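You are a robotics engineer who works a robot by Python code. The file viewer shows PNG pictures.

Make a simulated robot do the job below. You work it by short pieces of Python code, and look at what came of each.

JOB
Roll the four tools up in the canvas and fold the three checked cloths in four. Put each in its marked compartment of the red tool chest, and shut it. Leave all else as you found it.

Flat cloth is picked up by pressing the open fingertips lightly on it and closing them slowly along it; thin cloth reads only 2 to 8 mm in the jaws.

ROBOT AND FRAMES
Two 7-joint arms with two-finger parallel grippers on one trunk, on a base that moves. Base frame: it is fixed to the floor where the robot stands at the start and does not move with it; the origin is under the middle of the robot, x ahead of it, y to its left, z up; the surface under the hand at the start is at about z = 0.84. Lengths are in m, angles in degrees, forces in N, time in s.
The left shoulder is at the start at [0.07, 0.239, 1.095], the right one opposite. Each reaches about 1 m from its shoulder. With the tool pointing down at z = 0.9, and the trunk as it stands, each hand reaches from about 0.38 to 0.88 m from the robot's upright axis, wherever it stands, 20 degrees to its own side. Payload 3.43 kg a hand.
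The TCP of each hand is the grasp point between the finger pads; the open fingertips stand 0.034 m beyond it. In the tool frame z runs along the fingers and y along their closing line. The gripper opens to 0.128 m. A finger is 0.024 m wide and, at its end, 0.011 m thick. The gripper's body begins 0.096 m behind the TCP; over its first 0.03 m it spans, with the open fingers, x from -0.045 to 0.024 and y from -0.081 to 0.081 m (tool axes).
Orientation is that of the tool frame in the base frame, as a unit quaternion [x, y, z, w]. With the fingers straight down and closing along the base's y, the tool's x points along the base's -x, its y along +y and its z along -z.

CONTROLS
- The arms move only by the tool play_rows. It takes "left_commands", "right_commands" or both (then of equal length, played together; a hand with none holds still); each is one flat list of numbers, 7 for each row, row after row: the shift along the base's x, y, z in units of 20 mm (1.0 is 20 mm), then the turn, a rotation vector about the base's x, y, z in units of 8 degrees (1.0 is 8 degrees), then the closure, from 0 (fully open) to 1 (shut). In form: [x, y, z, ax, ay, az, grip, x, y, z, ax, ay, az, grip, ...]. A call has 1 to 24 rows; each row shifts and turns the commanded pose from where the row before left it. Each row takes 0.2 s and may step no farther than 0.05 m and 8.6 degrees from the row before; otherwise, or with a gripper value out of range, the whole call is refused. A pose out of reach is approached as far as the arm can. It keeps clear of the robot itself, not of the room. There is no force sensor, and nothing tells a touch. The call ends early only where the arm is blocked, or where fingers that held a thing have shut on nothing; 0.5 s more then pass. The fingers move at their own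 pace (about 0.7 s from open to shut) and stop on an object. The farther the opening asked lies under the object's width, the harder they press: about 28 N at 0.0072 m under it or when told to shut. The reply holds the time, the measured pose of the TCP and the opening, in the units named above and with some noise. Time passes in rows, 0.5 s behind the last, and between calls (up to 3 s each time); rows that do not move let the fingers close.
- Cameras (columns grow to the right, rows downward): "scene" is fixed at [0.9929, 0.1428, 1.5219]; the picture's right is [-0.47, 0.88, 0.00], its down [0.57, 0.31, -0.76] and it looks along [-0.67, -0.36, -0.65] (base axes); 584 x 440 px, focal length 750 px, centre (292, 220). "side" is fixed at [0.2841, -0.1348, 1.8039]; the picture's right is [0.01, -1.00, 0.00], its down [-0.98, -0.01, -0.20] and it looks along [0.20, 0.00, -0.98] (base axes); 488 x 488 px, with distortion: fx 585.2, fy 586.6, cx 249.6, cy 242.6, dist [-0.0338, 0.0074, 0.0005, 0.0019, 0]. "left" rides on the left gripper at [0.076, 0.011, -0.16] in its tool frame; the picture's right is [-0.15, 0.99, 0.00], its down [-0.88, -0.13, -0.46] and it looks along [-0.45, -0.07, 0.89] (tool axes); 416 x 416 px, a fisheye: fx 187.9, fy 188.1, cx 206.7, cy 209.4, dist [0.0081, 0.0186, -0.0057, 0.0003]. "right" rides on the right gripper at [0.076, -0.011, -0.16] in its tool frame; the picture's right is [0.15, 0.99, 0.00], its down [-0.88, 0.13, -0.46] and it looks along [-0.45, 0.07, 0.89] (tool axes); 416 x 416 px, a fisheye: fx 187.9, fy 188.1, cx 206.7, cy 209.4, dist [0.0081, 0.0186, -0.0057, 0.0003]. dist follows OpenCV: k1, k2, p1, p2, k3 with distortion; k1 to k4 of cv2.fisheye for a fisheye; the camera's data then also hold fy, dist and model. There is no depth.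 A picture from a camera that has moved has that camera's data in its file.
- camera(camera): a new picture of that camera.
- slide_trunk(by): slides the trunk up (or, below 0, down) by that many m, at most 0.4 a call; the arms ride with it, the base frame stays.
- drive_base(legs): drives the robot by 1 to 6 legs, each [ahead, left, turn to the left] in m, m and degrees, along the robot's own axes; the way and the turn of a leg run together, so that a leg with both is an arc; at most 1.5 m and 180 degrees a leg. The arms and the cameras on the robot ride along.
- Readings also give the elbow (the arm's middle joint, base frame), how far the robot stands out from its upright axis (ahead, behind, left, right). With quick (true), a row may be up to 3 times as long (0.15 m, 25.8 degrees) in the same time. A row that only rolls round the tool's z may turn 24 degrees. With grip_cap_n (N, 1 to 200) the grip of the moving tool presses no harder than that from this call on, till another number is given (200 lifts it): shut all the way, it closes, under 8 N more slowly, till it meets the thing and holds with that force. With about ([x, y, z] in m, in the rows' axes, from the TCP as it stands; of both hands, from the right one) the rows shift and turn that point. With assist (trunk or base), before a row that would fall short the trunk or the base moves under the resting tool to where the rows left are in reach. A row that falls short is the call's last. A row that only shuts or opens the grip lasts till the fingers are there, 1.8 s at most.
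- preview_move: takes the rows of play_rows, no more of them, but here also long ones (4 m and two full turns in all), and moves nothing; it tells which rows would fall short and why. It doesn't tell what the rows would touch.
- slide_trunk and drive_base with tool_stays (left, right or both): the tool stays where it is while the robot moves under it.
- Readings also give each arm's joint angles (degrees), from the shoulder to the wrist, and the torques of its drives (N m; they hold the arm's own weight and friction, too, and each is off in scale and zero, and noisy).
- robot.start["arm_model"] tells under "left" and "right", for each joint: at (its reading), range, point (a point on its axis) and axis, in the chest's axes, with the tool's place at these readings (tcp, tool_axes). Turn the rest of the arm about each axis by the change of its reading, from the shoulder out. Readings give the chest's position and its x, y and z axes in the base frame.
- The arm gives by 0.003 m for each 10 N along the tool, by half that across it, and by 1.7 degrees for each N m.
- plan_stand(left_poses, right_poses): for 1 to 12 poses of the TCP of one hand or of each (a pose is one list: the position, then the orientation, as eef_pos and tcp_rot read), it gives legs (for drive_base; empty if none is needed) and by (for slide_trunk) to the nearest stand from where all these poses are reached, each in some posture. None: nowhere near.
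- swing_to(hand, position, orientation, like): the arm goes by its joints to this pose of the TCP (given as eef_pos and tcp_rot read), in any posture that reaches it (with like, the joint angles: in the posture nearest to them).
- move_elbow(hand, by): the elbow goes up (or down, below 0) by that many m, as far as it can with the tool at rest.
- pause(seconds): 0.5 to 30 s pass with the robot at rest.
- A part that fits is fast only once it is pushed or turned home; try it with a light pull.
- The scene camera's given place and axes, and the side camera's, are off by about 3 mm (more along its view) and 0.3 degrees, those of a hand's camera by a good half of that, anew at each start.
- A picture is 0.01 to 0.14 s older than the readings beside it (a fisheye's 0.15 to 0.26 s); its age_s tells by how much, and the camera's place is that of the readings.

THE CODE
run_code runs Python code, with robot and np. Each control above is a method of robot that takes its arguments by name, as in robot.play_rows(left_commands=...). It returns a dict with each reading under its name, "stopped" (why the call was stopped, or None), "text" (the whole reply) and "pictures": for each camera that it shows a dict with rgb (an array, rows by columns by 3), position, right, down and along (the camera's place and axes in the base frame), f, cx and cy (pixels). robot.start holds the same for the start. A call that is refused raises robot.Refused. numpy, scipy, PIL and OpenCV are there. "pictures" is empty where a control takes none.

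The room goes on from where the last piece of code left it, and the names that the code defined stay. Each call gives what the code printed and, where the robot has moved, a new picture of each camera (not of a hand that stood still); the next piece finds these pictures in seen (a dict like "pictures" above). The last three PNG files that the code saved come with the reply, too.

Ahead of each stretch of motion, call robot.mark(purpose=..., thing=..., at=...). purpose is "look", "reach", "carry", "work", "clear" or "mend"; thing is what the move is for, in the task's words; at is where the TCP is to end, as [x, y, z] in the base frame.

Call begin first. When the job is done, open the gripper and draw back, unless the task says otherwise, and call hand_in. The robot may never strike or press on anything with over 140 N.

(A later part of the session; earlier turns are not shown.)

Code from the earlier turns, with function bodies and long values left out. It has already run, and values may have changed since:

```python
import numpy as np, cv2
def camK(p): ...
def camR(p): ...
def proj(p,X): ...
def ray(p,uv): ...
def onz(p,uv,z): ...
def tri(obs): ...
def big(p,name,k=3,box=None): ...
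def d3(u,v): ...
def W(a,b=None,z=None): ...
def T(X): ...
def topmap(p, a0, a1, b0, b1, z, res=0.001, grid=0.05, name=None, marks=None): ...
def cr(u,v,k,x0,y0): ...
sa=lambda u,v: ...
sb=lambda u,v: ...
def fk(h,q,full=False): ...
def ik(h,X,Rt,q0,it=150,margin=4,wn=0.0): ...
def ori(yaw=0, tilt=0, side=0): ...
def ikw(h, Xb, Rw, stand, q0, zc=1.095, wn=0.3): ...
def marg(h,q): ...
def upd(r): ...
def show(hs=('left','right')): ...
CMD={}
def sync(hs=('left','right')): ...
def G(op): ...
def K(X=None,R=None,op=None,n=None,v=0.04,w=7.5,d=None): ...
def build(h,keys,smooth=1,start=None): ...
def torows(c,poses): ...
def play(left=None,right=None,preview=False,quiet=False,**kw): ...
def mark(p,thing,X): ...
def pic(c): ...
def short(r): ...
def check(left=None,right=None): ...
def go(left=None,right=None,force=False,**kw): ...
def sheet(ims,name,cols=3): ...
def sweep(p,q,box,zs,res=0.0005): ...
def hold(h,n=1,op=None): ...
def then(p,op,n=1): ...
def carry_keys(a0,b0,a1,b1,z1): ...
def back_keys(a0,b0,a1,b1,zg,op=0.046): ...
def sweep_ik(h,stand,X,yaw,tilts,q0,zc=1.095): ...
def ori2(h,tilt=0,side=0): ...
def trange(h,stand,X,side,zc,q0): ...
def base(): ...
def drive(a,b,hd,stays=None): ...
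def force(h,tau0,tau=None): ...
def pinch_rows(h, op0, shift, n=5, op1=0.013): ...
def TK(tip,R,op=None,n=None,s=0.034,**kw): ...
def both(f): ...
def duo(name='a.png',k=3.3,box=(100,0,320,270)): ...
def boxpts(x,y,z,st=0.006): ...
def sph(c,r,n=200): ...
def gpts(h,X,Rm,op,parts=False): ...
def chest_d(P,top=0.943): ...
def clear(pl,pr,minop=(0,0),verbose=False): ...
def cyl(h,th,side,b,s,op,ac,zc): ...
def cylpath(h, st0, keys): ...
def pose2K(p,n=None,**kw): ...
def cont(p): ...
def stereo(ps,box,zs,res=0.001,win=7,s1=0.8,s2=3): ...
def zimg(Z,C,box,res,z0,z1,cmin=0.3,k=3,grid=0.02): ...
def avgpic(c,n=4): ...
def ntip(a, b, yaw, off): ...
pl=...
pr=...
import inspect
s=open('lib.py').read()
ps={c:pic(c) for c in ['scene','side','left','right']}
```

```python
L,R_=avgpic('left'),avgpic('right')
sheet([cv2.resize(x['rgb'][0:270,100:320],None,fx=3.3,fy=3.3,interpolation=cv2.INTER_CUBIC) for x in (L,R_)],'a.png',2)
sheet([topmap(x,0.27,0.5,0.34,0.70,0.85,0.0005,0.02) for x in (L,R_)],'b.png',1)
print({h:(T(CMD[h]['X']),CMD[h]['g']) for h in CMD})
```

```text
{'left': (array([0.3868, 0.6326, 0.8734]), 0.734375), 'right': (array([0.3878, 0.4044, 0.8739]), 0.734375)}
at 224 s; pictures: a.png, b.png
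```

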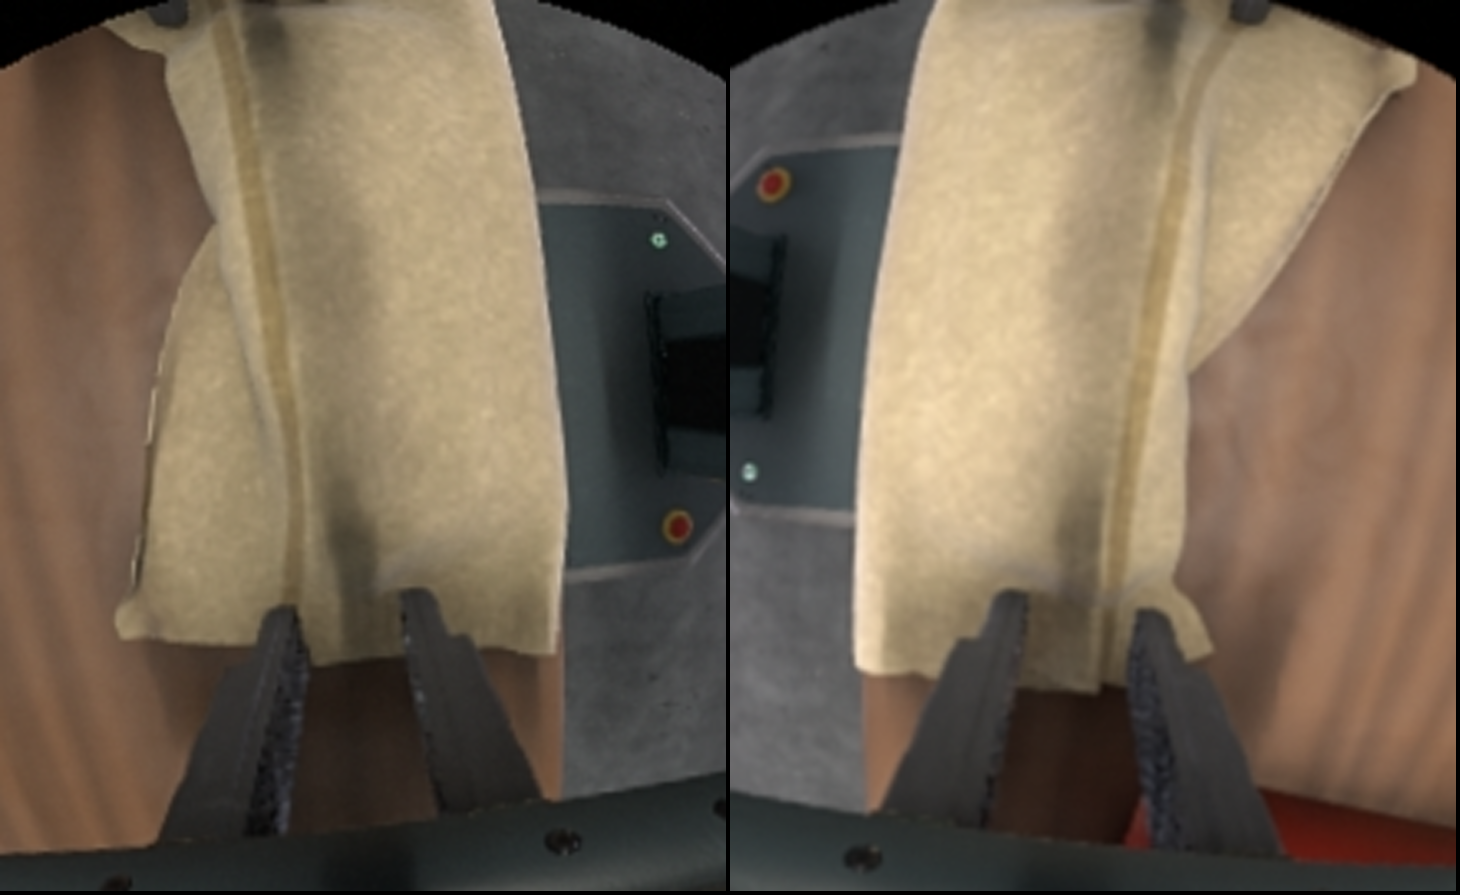

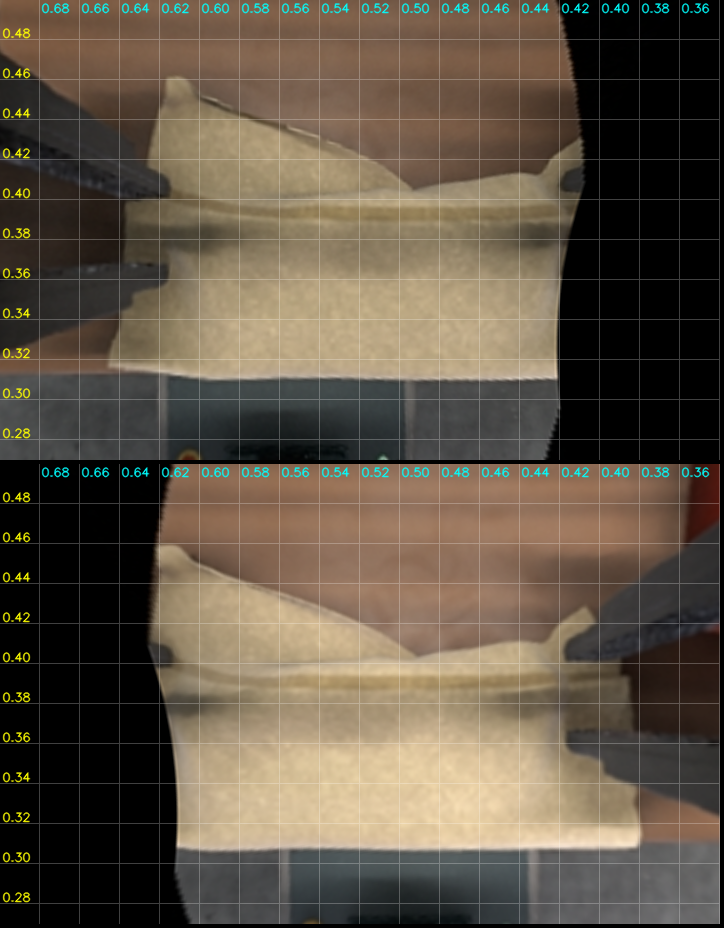

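```python
mark('mend','canvas with the tools',(0.402,0.52,0.875))
pl=pinch_rows('left',0.034,(0.015,0,0),n=4); pr=pinch_rows('right',0.034,(0.015,0,0),n=4)
go(pl,pr)
L,R_=duo('a.png')
```

```text
t 225.9 stopped None base [-0.0161  0.5569] 0.6 zc 1.0946
left [0.4004 0.6309 0.8762] z [-0.055 -0.021 -0.998] y [-0.998 -0.002  0.055] op 0.0055 q [ 115.   23. -115.  130.  -78.   63.    8.] tau [21.4  0.8  5.5 -2.  -0.6  0.1 -0.1] el [0.43 0.94 1.25]
right [0.4011 0.4036 0.8765] z [-0.049  0.021 -0.999] y [ 0.999  0.005 -0.049] op 0.008 q [ 122.   34. -126.  136.  -78.   59.   -1.] tau [16.6 -3.1  4.5 -1.8 -0.3  0.3 -0.1] el [0.38 0.1  1.28]
  err left [-1.4 -1.7  2.8] mm [-0.2  0.2  0.1]
  err right [-1.7 -0.8  2.6] mm [ 0.2 -0.2  0.3]
at 226 s; pictures: scene, right, left, side, a.png
```

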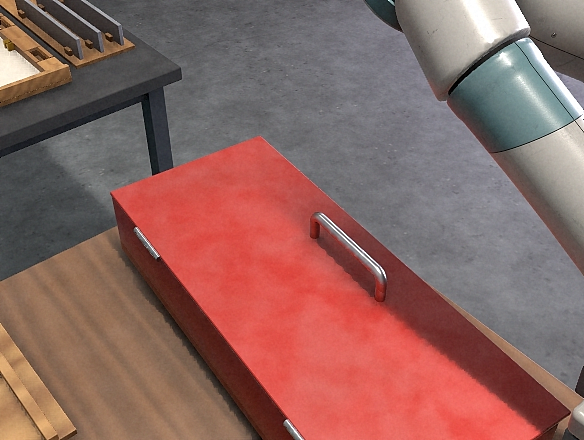

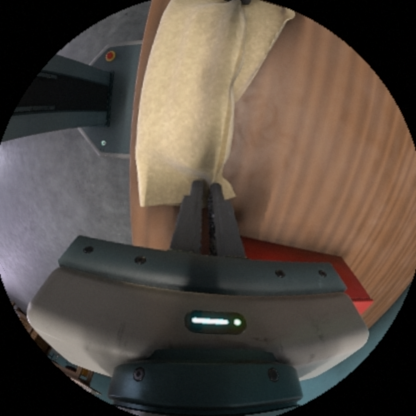

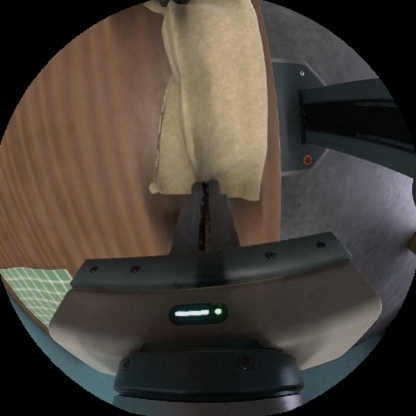

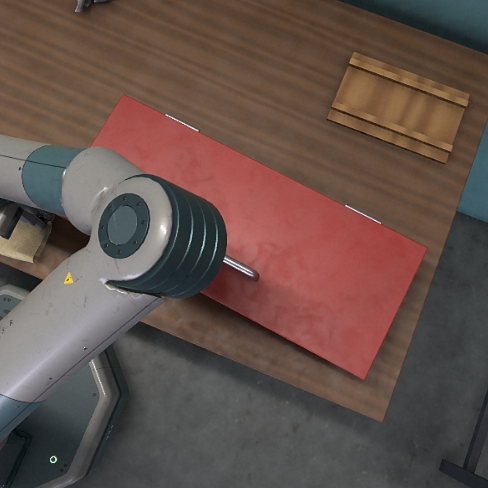

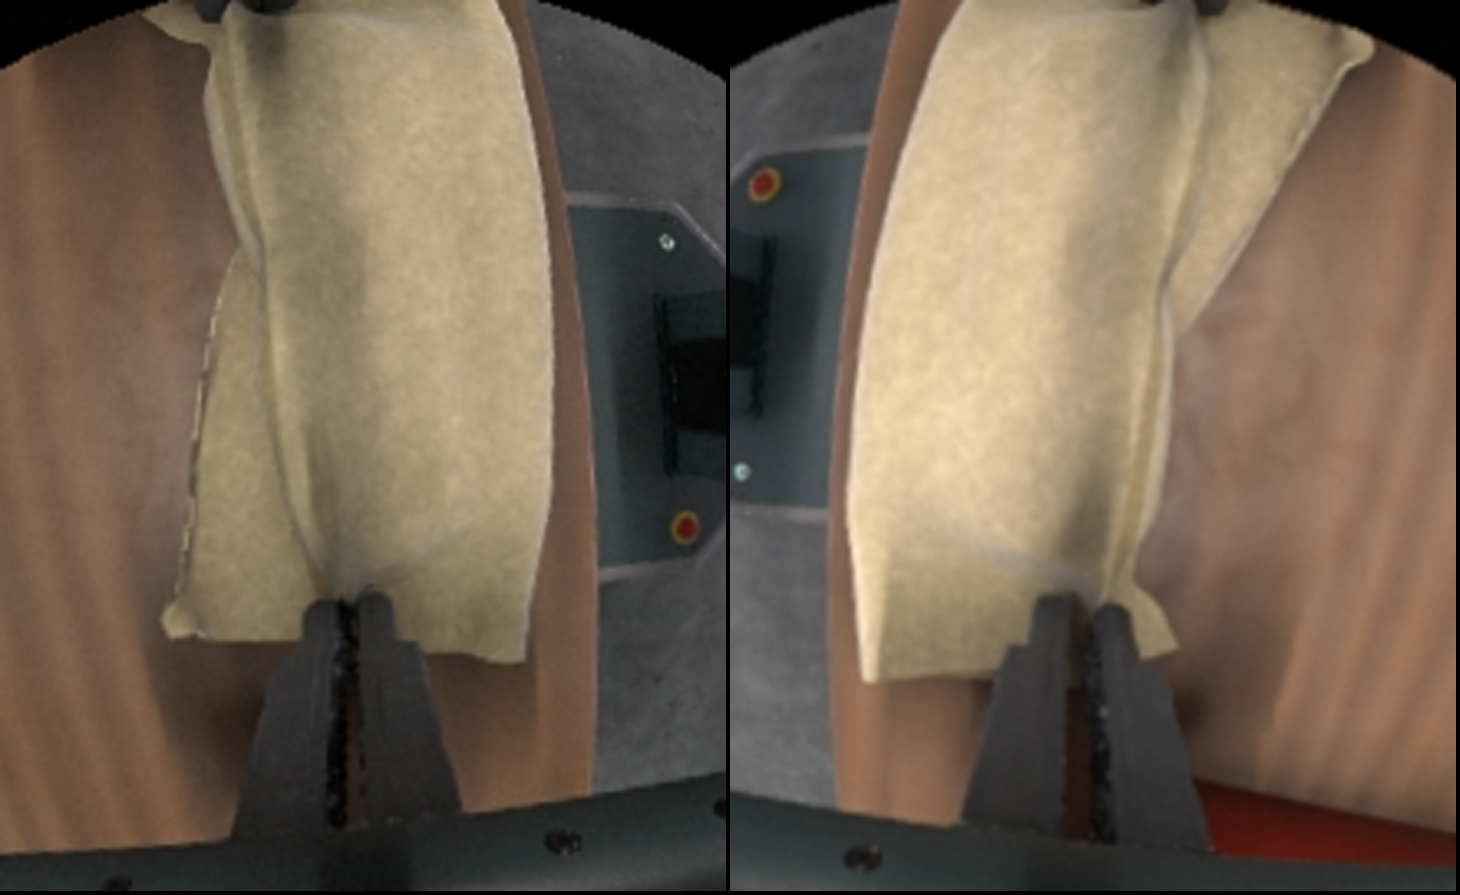

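```python
mark('mend','canvas with the tools',(0.58,0.55,0.879))
pl,pr=both(lambda h:[K(d=(0.012,0.001,0.007),n=2),K(d=(0.166,0.029,0),n=8)])
clear(pl,pr)
go(pl,pr)
L,R_=avgpic('left'),avgpic('right')
sheet([cv2.resize(x['rgb'][0:270,100:320],None,fx=3.3,fy=3.3,interpolation=cv2.INTER_CUBIC) for x in (L,R_)],'a.png',2)
sheet([topmap(x,0.45,0.68,0.37,0.73,0.85,0.0005,0.02) for x in (L,R_)],'b.png',1)
```

```text
rows 11 min mm [finger-finger, body, ltip, rtip, lbody, rbody, chest] [203.  14.   0.   1. 127. 127.  27.] at [1 7 0 0 0 0 0]
t 229.2 stopped None base [-0.016  0.557] 0.6 zc 1.0944
left [0.5795 0.6618 0.8809] z [-0.056 -0.018 -0.998] y [-0.998 -0.002  0.056] op 0.0051 q [ 109.   25. -114.   99.  -71.   72.  -23.] tau [27.9  1.2  9.5 -2.6 -0.2 -0.   0. ] el [0.44 0.95 1.22]
right [0.5804 0.4333 0.881 ] z [-0.053  0.021 -0.998] y [ 0.999  0.005 -0.053] op 0.0078 q [ 115.   26. -122.  101.  -68.   67.  -26.] tau [25.6 -1.5  8.3 -2.2  0.1  0.2  0. ] el [0.43 0.16 1.24]
  err left [-0.3 -0.8  0.5] mm [-0.   0.2  0.1]
  err right [-0.4 -1.2  0.1] mm [0.2 0.  0.3]
at 229 s; pictures: scene, right, left, side, a.png, b.png
```

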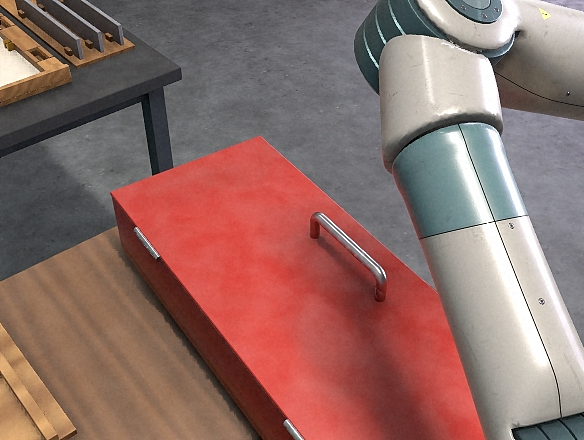

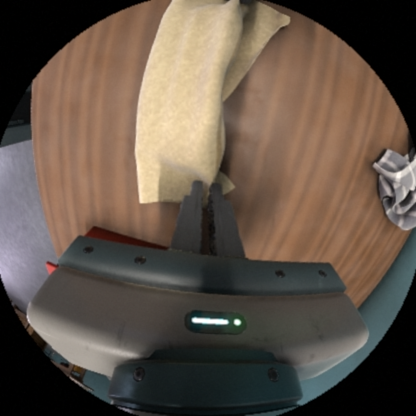

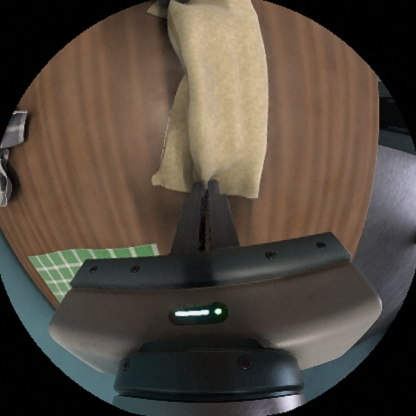

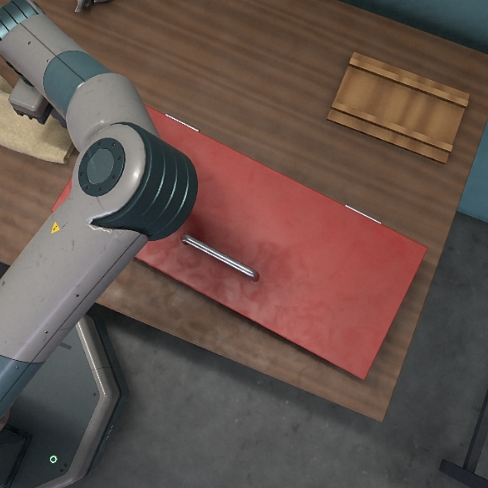

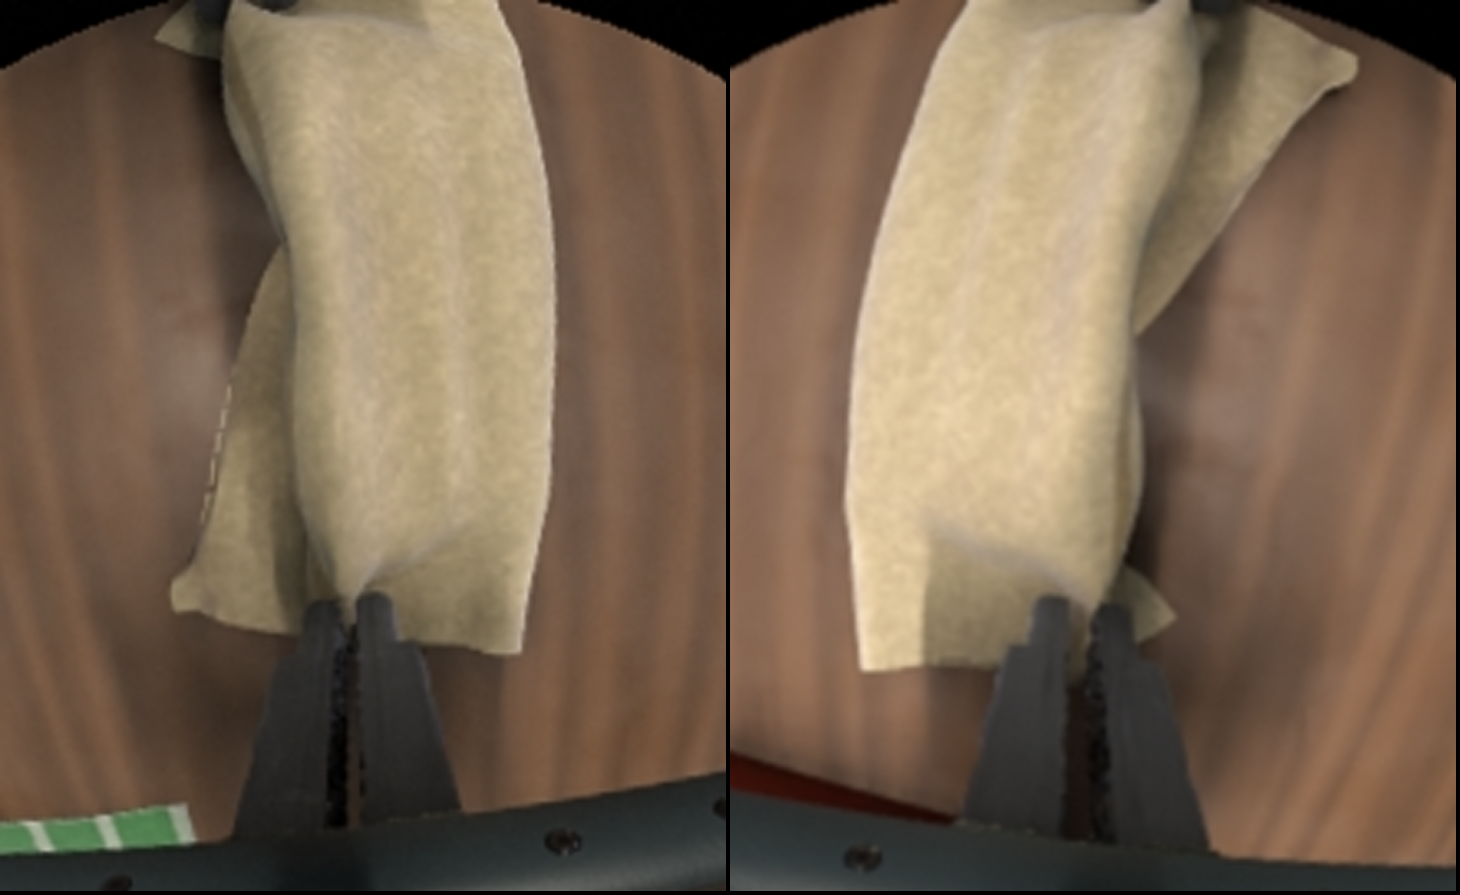

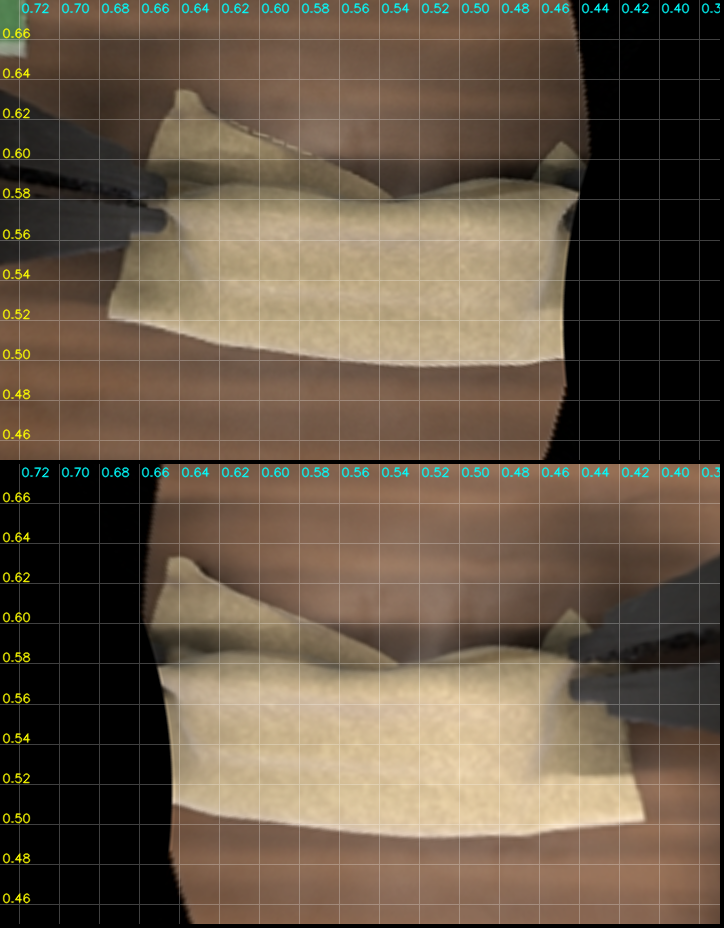

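```python
mark('mend','canvas tail corners',(0.60,0.55,0.93))
pl,pr=both(lambda h:[K(op=0.02,n=2),K(d=(0,0,0.02),op=0.034,n=2),K(d=(0.02 if h=='left' else 0.012,0,0.03),R=ori2(h,0,1),n=2)])
clear(pl,pr)
go(pl,pr)
L,R_=avgpic('left'),avgpic('right')
sheet([cv2.resize(x['rgb'][0:270,100:320],None,fx=3.3,fy=3.3,interpolation=cv2.INTER_CUBIC) for x in (L,R_)],'a.png',2)
sheet([topmap(x,0.45,0.68,0.37,0.73,0.843,0.0005,0.02) for x in (L,R_)],'b.png',1)
```

```text
rows 7 min mm [finger-finger, body, ltip, rtip, lbody, rbody, chest] [203.  14.   5.   6. 132. 132.  59.] at [6 0 1 1 0 0 0]
t 241.3 stopped None base [-0.016  0.557] 0.6 zc 1.095
left [0.5998 0.6627 0.9303] z [-0.002 -0.013 -1.   ] y [-1.    -0.001  0.002] op 0.0342 q [ 113.   24. -113.   97.  -70.   75.  -25.] tau [28.6 -1.1  8.6 -2.8 -0.1 -0.2 -0.2] el [0.43 0.95 1.24]
right [0.5926 0.4339 0.9311] z [ 0.001  0.019 -1.   ] y [1.    0.004 0.001] op 0.0338 q [ 118.   27. -120.  100.  -67.   70.  -27.] tau [24.2 -2.5  8.1 -3.1  0.1  0.   0.1] el [0.42 0.15 1.27]
  err left [ 0.   0.2 -0.1] mm [0.2 0.1 0.1]
  err right [-0.2 -0.5  0.2] mm [ 0.1 -0.   0.2]
at 241 s; pictures: scene, right, left, side, a.png, b.png
```

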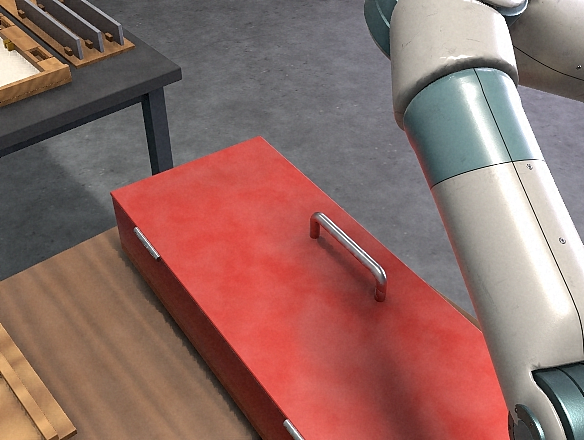

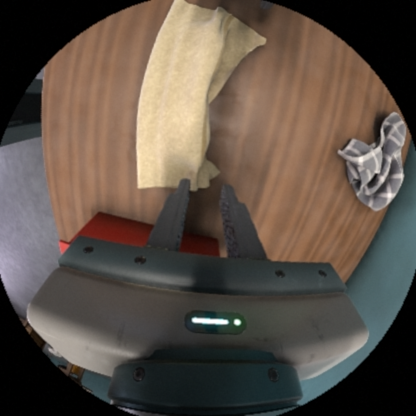

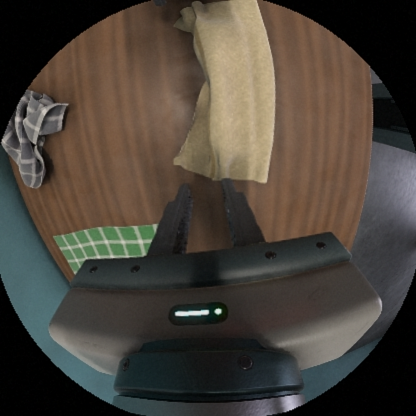

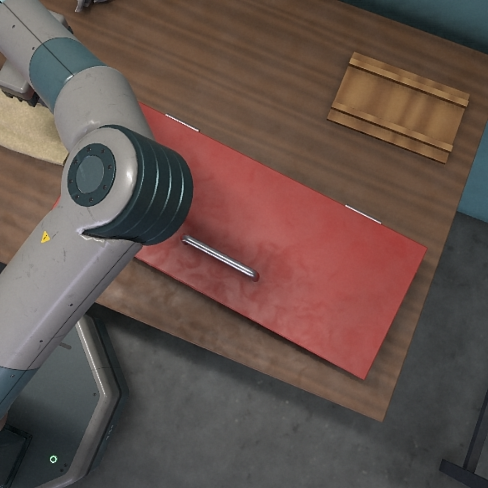

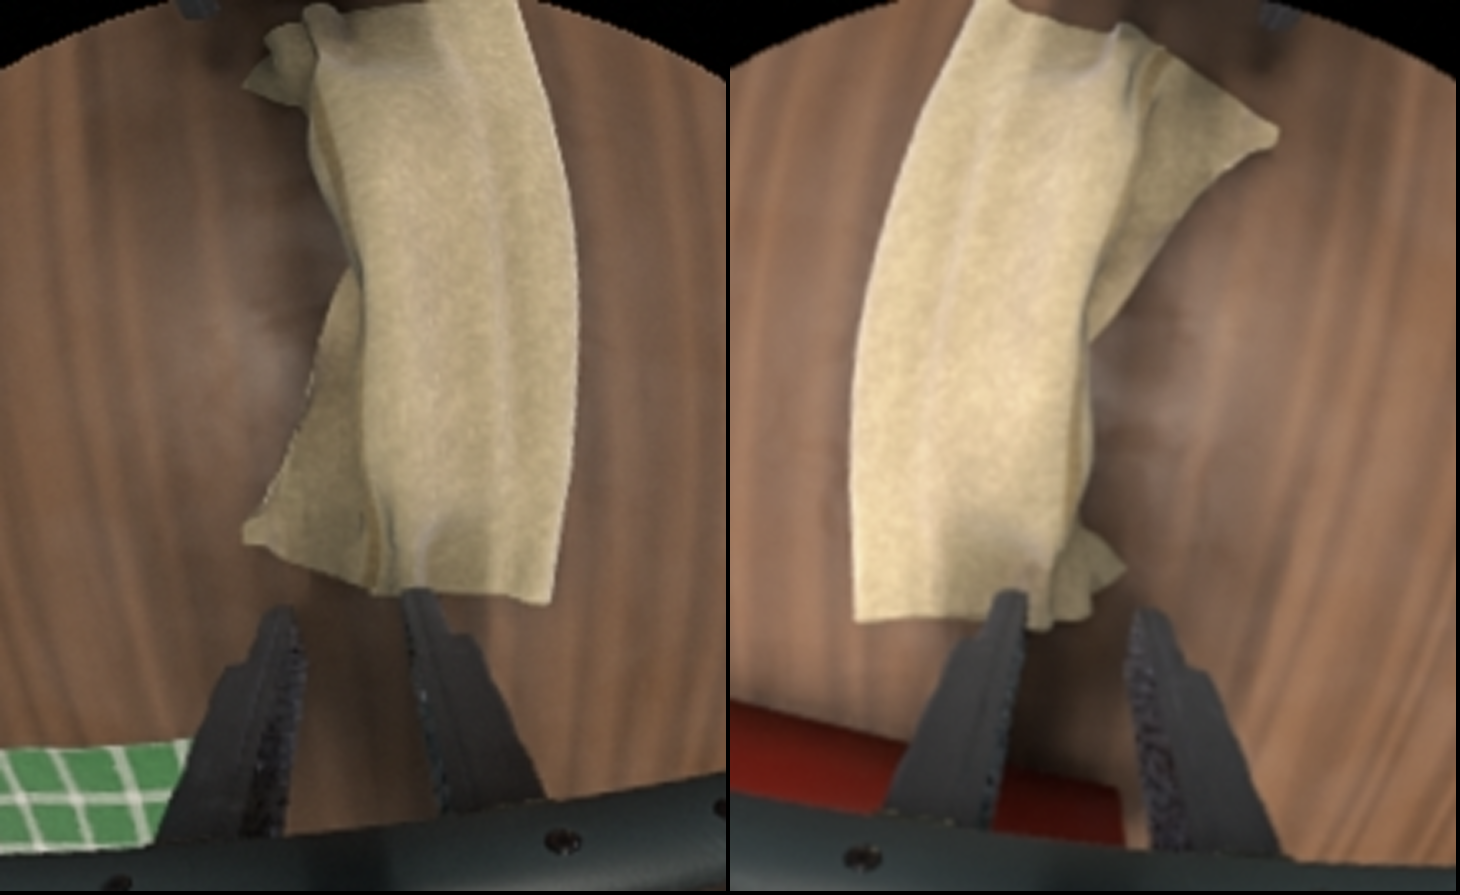

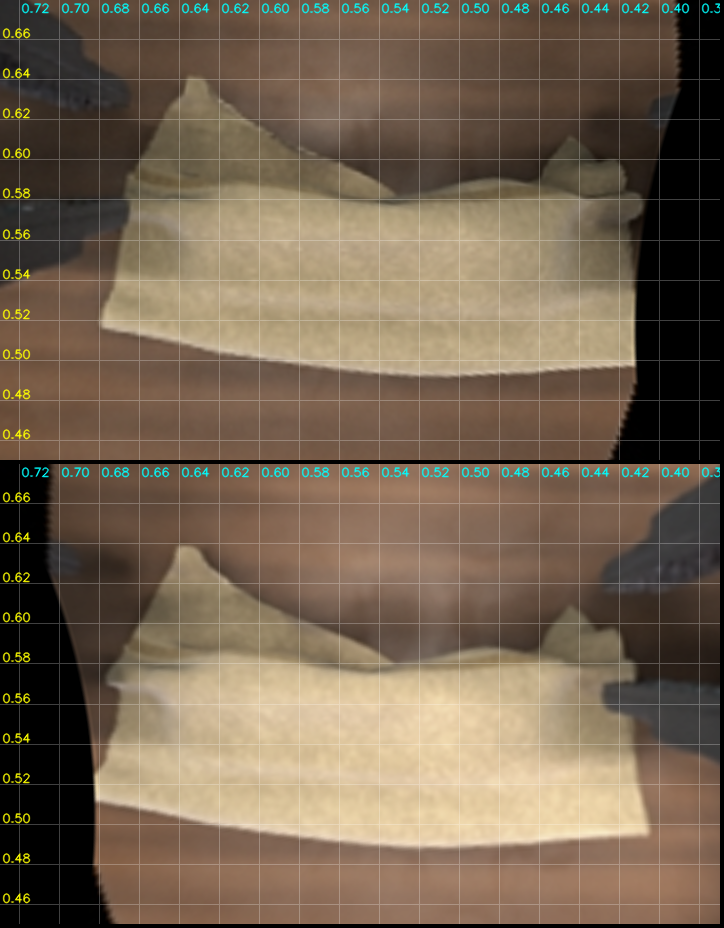

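```python
L,R_=avgpic('left',8),avgpic('right',8)
ims=[]
for z in (0.843,0.85):
    ims+=[topmap(x,0.55,0.63,0.39,0.49,z,0.0002,0.01) for x in (L,R_)]
sheet(ims,'a.png',2)
sheet([cv2.resize(L['rgb'][0:50,160:230],None,fx=10,fy=10,interpolation=cv2.INTER_CUBIC),cv2.resize(R_['rgb'][145:200,165:235],None,fx=10,fy=10,interpolation=cv2.INTER_CUBIC)],'b.png',2)
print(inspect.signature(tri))
```

```text
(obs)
at 241 s; pictures: a.png, b.png
```

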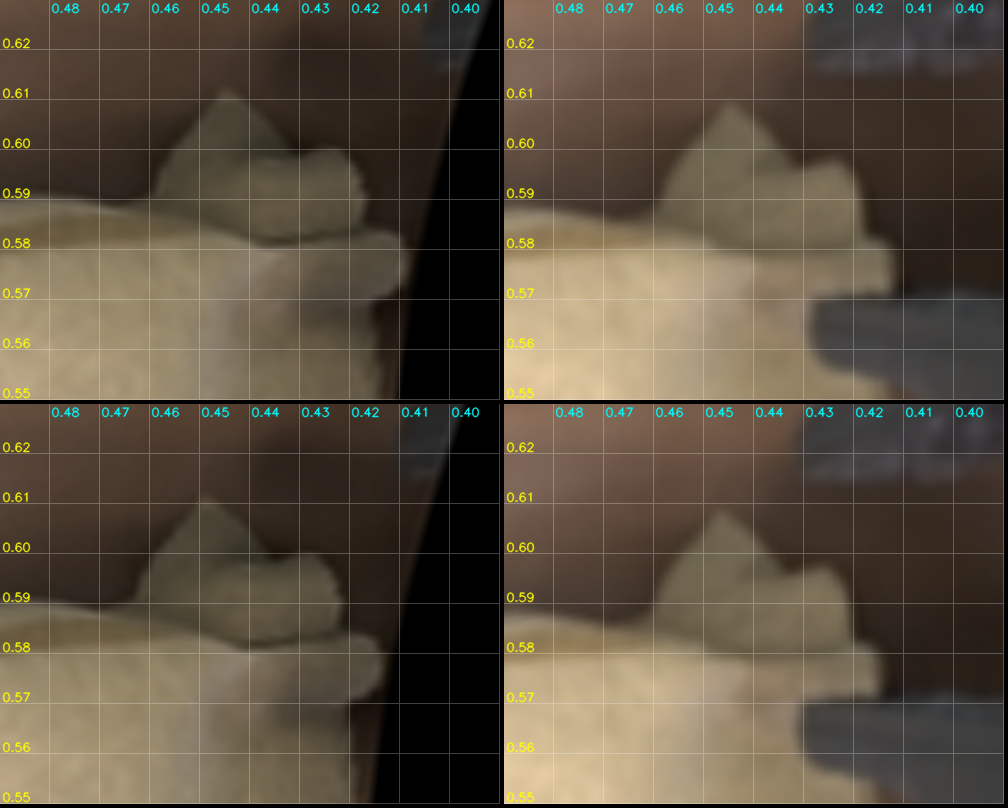

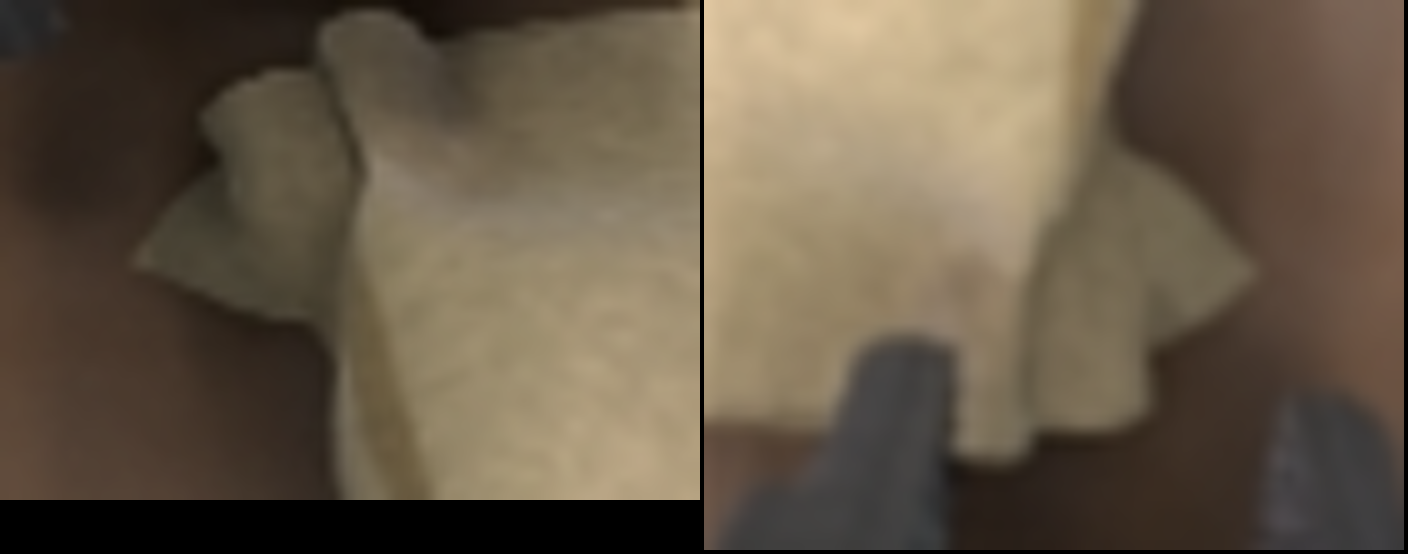

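```python
mark('mend','canvas tail corners',(0.61,0.54,0.874))
RL=ori2('left',0,6); RR=ori(0,0,0)
pl=build('left',[TK((0.615,0.655,0.875),RL,0.032,7),TK((0.620,0.639,0.855),RL,0.032,4),TK((0.620,0.639,0.8405),RL,0.032,3)])
pr=build('right',[TK((0.599,0.438,0.862),RR,0.042,11),TK((0.599,0.438,0.8392),RR,0.042,3)])
clear(pl,pr)
go(pl,pr)
L,R_=duo('a.png')
```

```text
rows 15 min mm [finger-finger, body, ltip, rtip, lbody, rbody, chest] [154.  18.  -1.  -1. 125. 129.  35.] at [14  0 14 14 14 14 14]
t 244.8 stopped None base [-0.016  0.557] 0.6 zc 1.0956
left [0.62   0.6424 0.876 ] z [-0.001 -0.105 -0.994] y [-1.    -0.002  0.001] op 0.0314 q [ 107.   24. -113.   93.  -72.   68.  -27.] tau [26.6  0.6  8.3 -2.  -0.   0.  -0.2] el [0.44 0.95 1.2 ]
right [0.5978 0.4382 0.8752] z [-0.005  0.003 -1.   ] y [0.    1.    0.003] op 0.0428 q [ 107.   28. -113.  100.  -77.   74. -113.] tau [22.2 -1.9  7.6 -1.3  0.4  0.1 -0. ] el [0.44 0.15 1.2 ]
  err left [-0.  -0.1  1.7] mm [-0.   0.1  0.1]
  err right [-1.2  0.2  2. ] mm [ 0.2  0.3 -0. ]
at 245 s; pictures: scene, right, left, side, a.png
```

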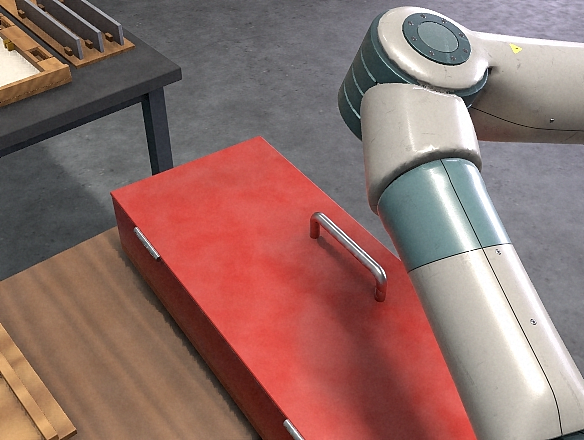

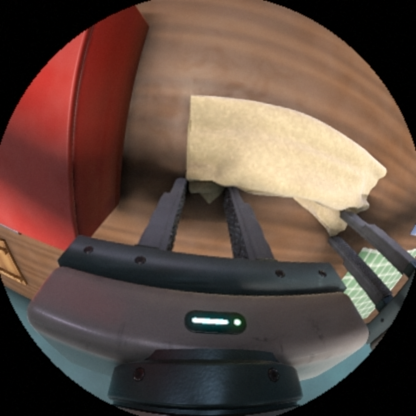

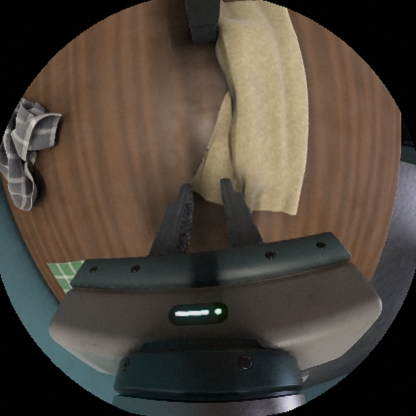

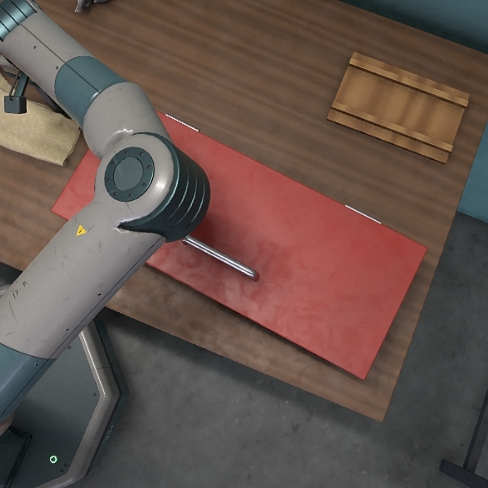

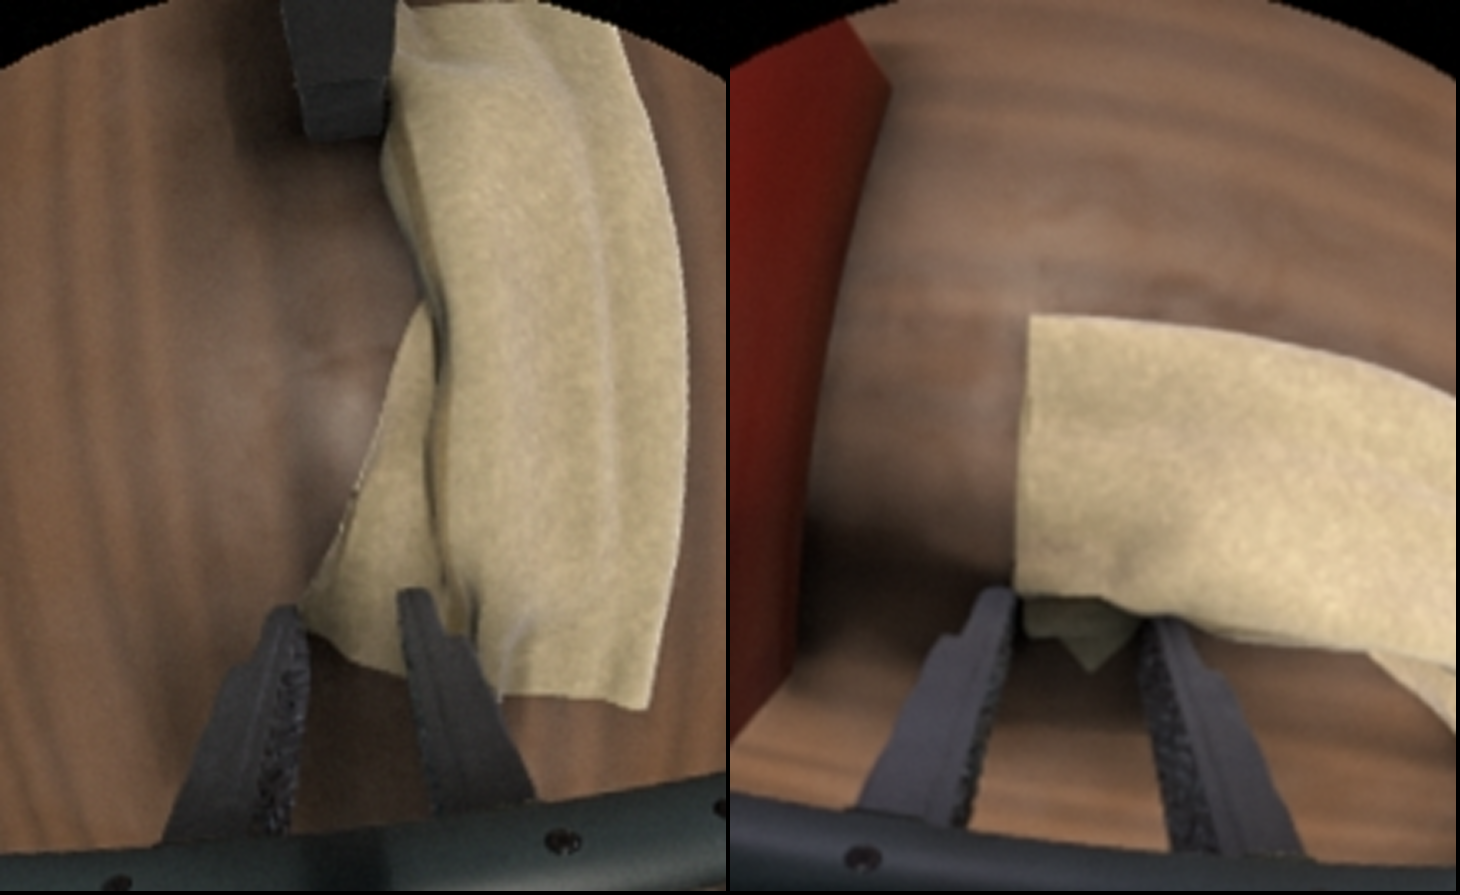

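```python
pl=pinch_rows('left',0.032,(-0.013,0,0),n=4); pr=pinch_rows('right',0.042,(0.001,0,0),n=4)
go(pl,pr)
L,R_=duo('a.png')
```

```text
t 246.4 stopped None base [-0.016  0.557] 0.6 zc 1.0954
left [0.6076 0.6427 0.876 ] z [-0.001 -0.105 -0.994] y [-1.    -0.002  0.001] op 0.0019 q [ 107.   24. -113.   96.  -73.   68.  -25.] tau [26.2  0.   8.6 -0.8  0.2 -0.   0. ] el [0.44 0.95 1.2 ]
right [0.5989 0.439  0.8753] z [-0.005  0.005 -1.   ] y [-0.004  1.     0.005] op 0.0032 q [ 107.   28. -113.   99.  -76.   74. -113.] tau [23.8 -0.4  6.4 -1.4 -0.3  0.5  0. ] el [0.44 0.15 1.2 ]
  err left [0.6 0.1 1.7] mm [-0.   0.1  0.1]
  err right [-1.1  1.   2.1] mm [0.3 0.3 0.2]
at 246 s; pictures: scene, right, left, side, a.png
```

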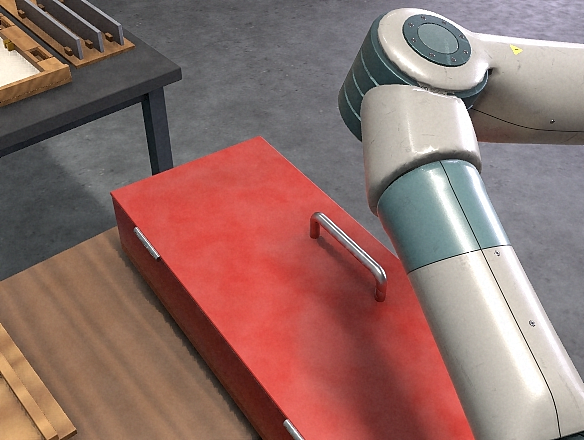

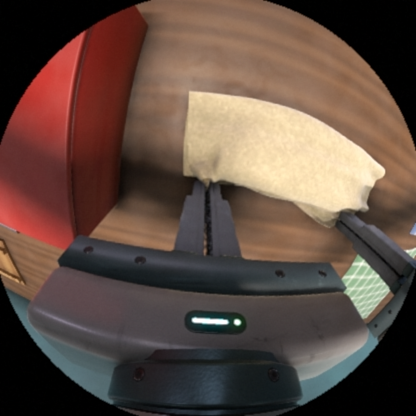

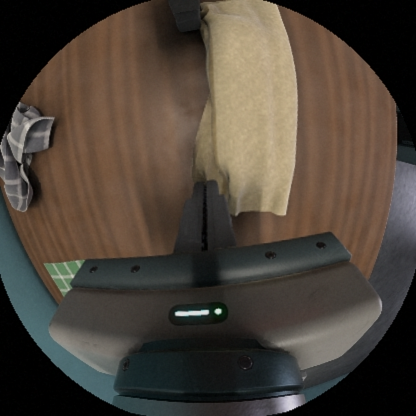

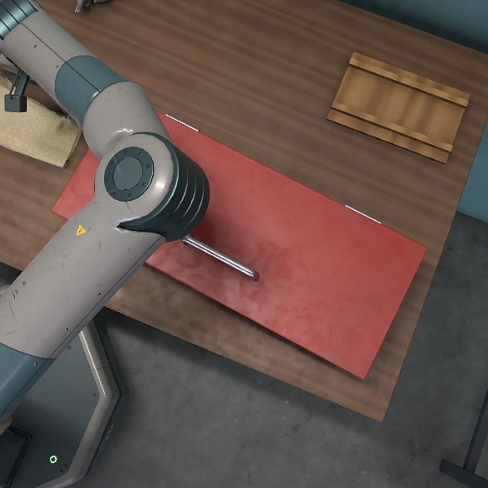

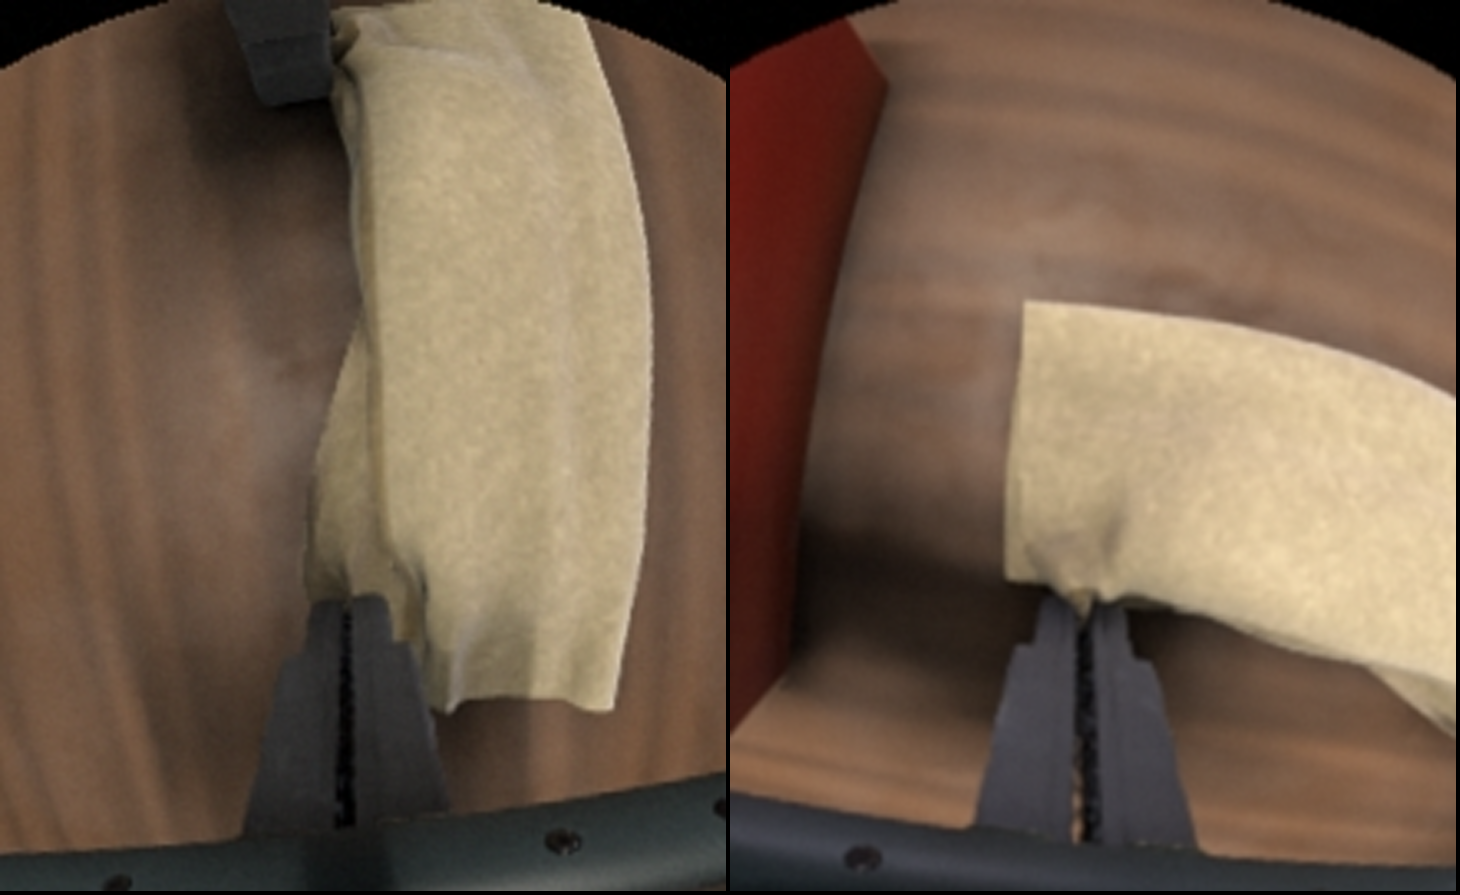

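```python
mark('mend','canvas tail',(0.52,0.545,1.0))
pl=build('left',[TK((0.61,0.647,0.875),ori2('left',0,5),None,3),TK((0.575,0.660,0.935),ori2('left',0,3),None,4),TK((0.52,0.666,0.965),ori2('left',0,2),None,4)])
pr=build('right',[TK((0.605,0.436,0.875),ori(-24,0,0),None,3),TK((0.575,0.430,0.935),ori(-57,0,1),None,4),TK((0.515,0.430,0.965),ori2('right',0,2),None,4)])
clear(pl,pr)
go(pl,pr)
L,R_=avgpic('left'),avgpic('right')
sheet([cv2.resize(x['rgb'][0:270,100:320],None,fx=3.3,fy=3.3,interpolation=cv2.INTER_CUBIC) for x in (L,R_)],'a.png',2)
sheet([topmap(x,0.45,0.68,0.37,0.73,0.85,0.0005,0.02) for x in (L,R_)],'b.png',1)
```

```text
rows 12 min mm [finger-finger, body, ltip, rtip, lbody, rbody, chest] [175.  31.   5.   5. 131. 135.  40.] at [ 0 11  0  0  0  0  0]
t 249.3 stopped None base [-0.016  0.557] 0.6 zc 1.0954
left [0.5209 0.6671 0.9993] z [-0.003 -0.034 -0.999] y [-1.    -0.002  0.004] op 0.0019 q [ 122.   29. -110.  110.  -64.   77.  -18.] tau [24.9 -0.4  7.6 -3.6 -0.   0.3 -0.1] el [0.39 0.98 1.29]
right [0.5142 0.4288 0.9985] z [-0.001  0.037 -0.999] y [ 1.    -0.002 -0.001] op 0.0029 q [ 128.   31. -118.  113.  -61.   71.  -20.] tau [21.2 -2.6  7.6 -3.4  0.1  0.7 -0. ] el [0.37 0.12 1.32]
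  err left [ 0.9 -0.1  0.3] mm [0.1 0.2 0.1]
  err right [-0.8  0.  -0.5] mm [ 0.1  0.1 -0.1]
at 250 s; pictures: scene, right, left, side, a.png, b.png
```

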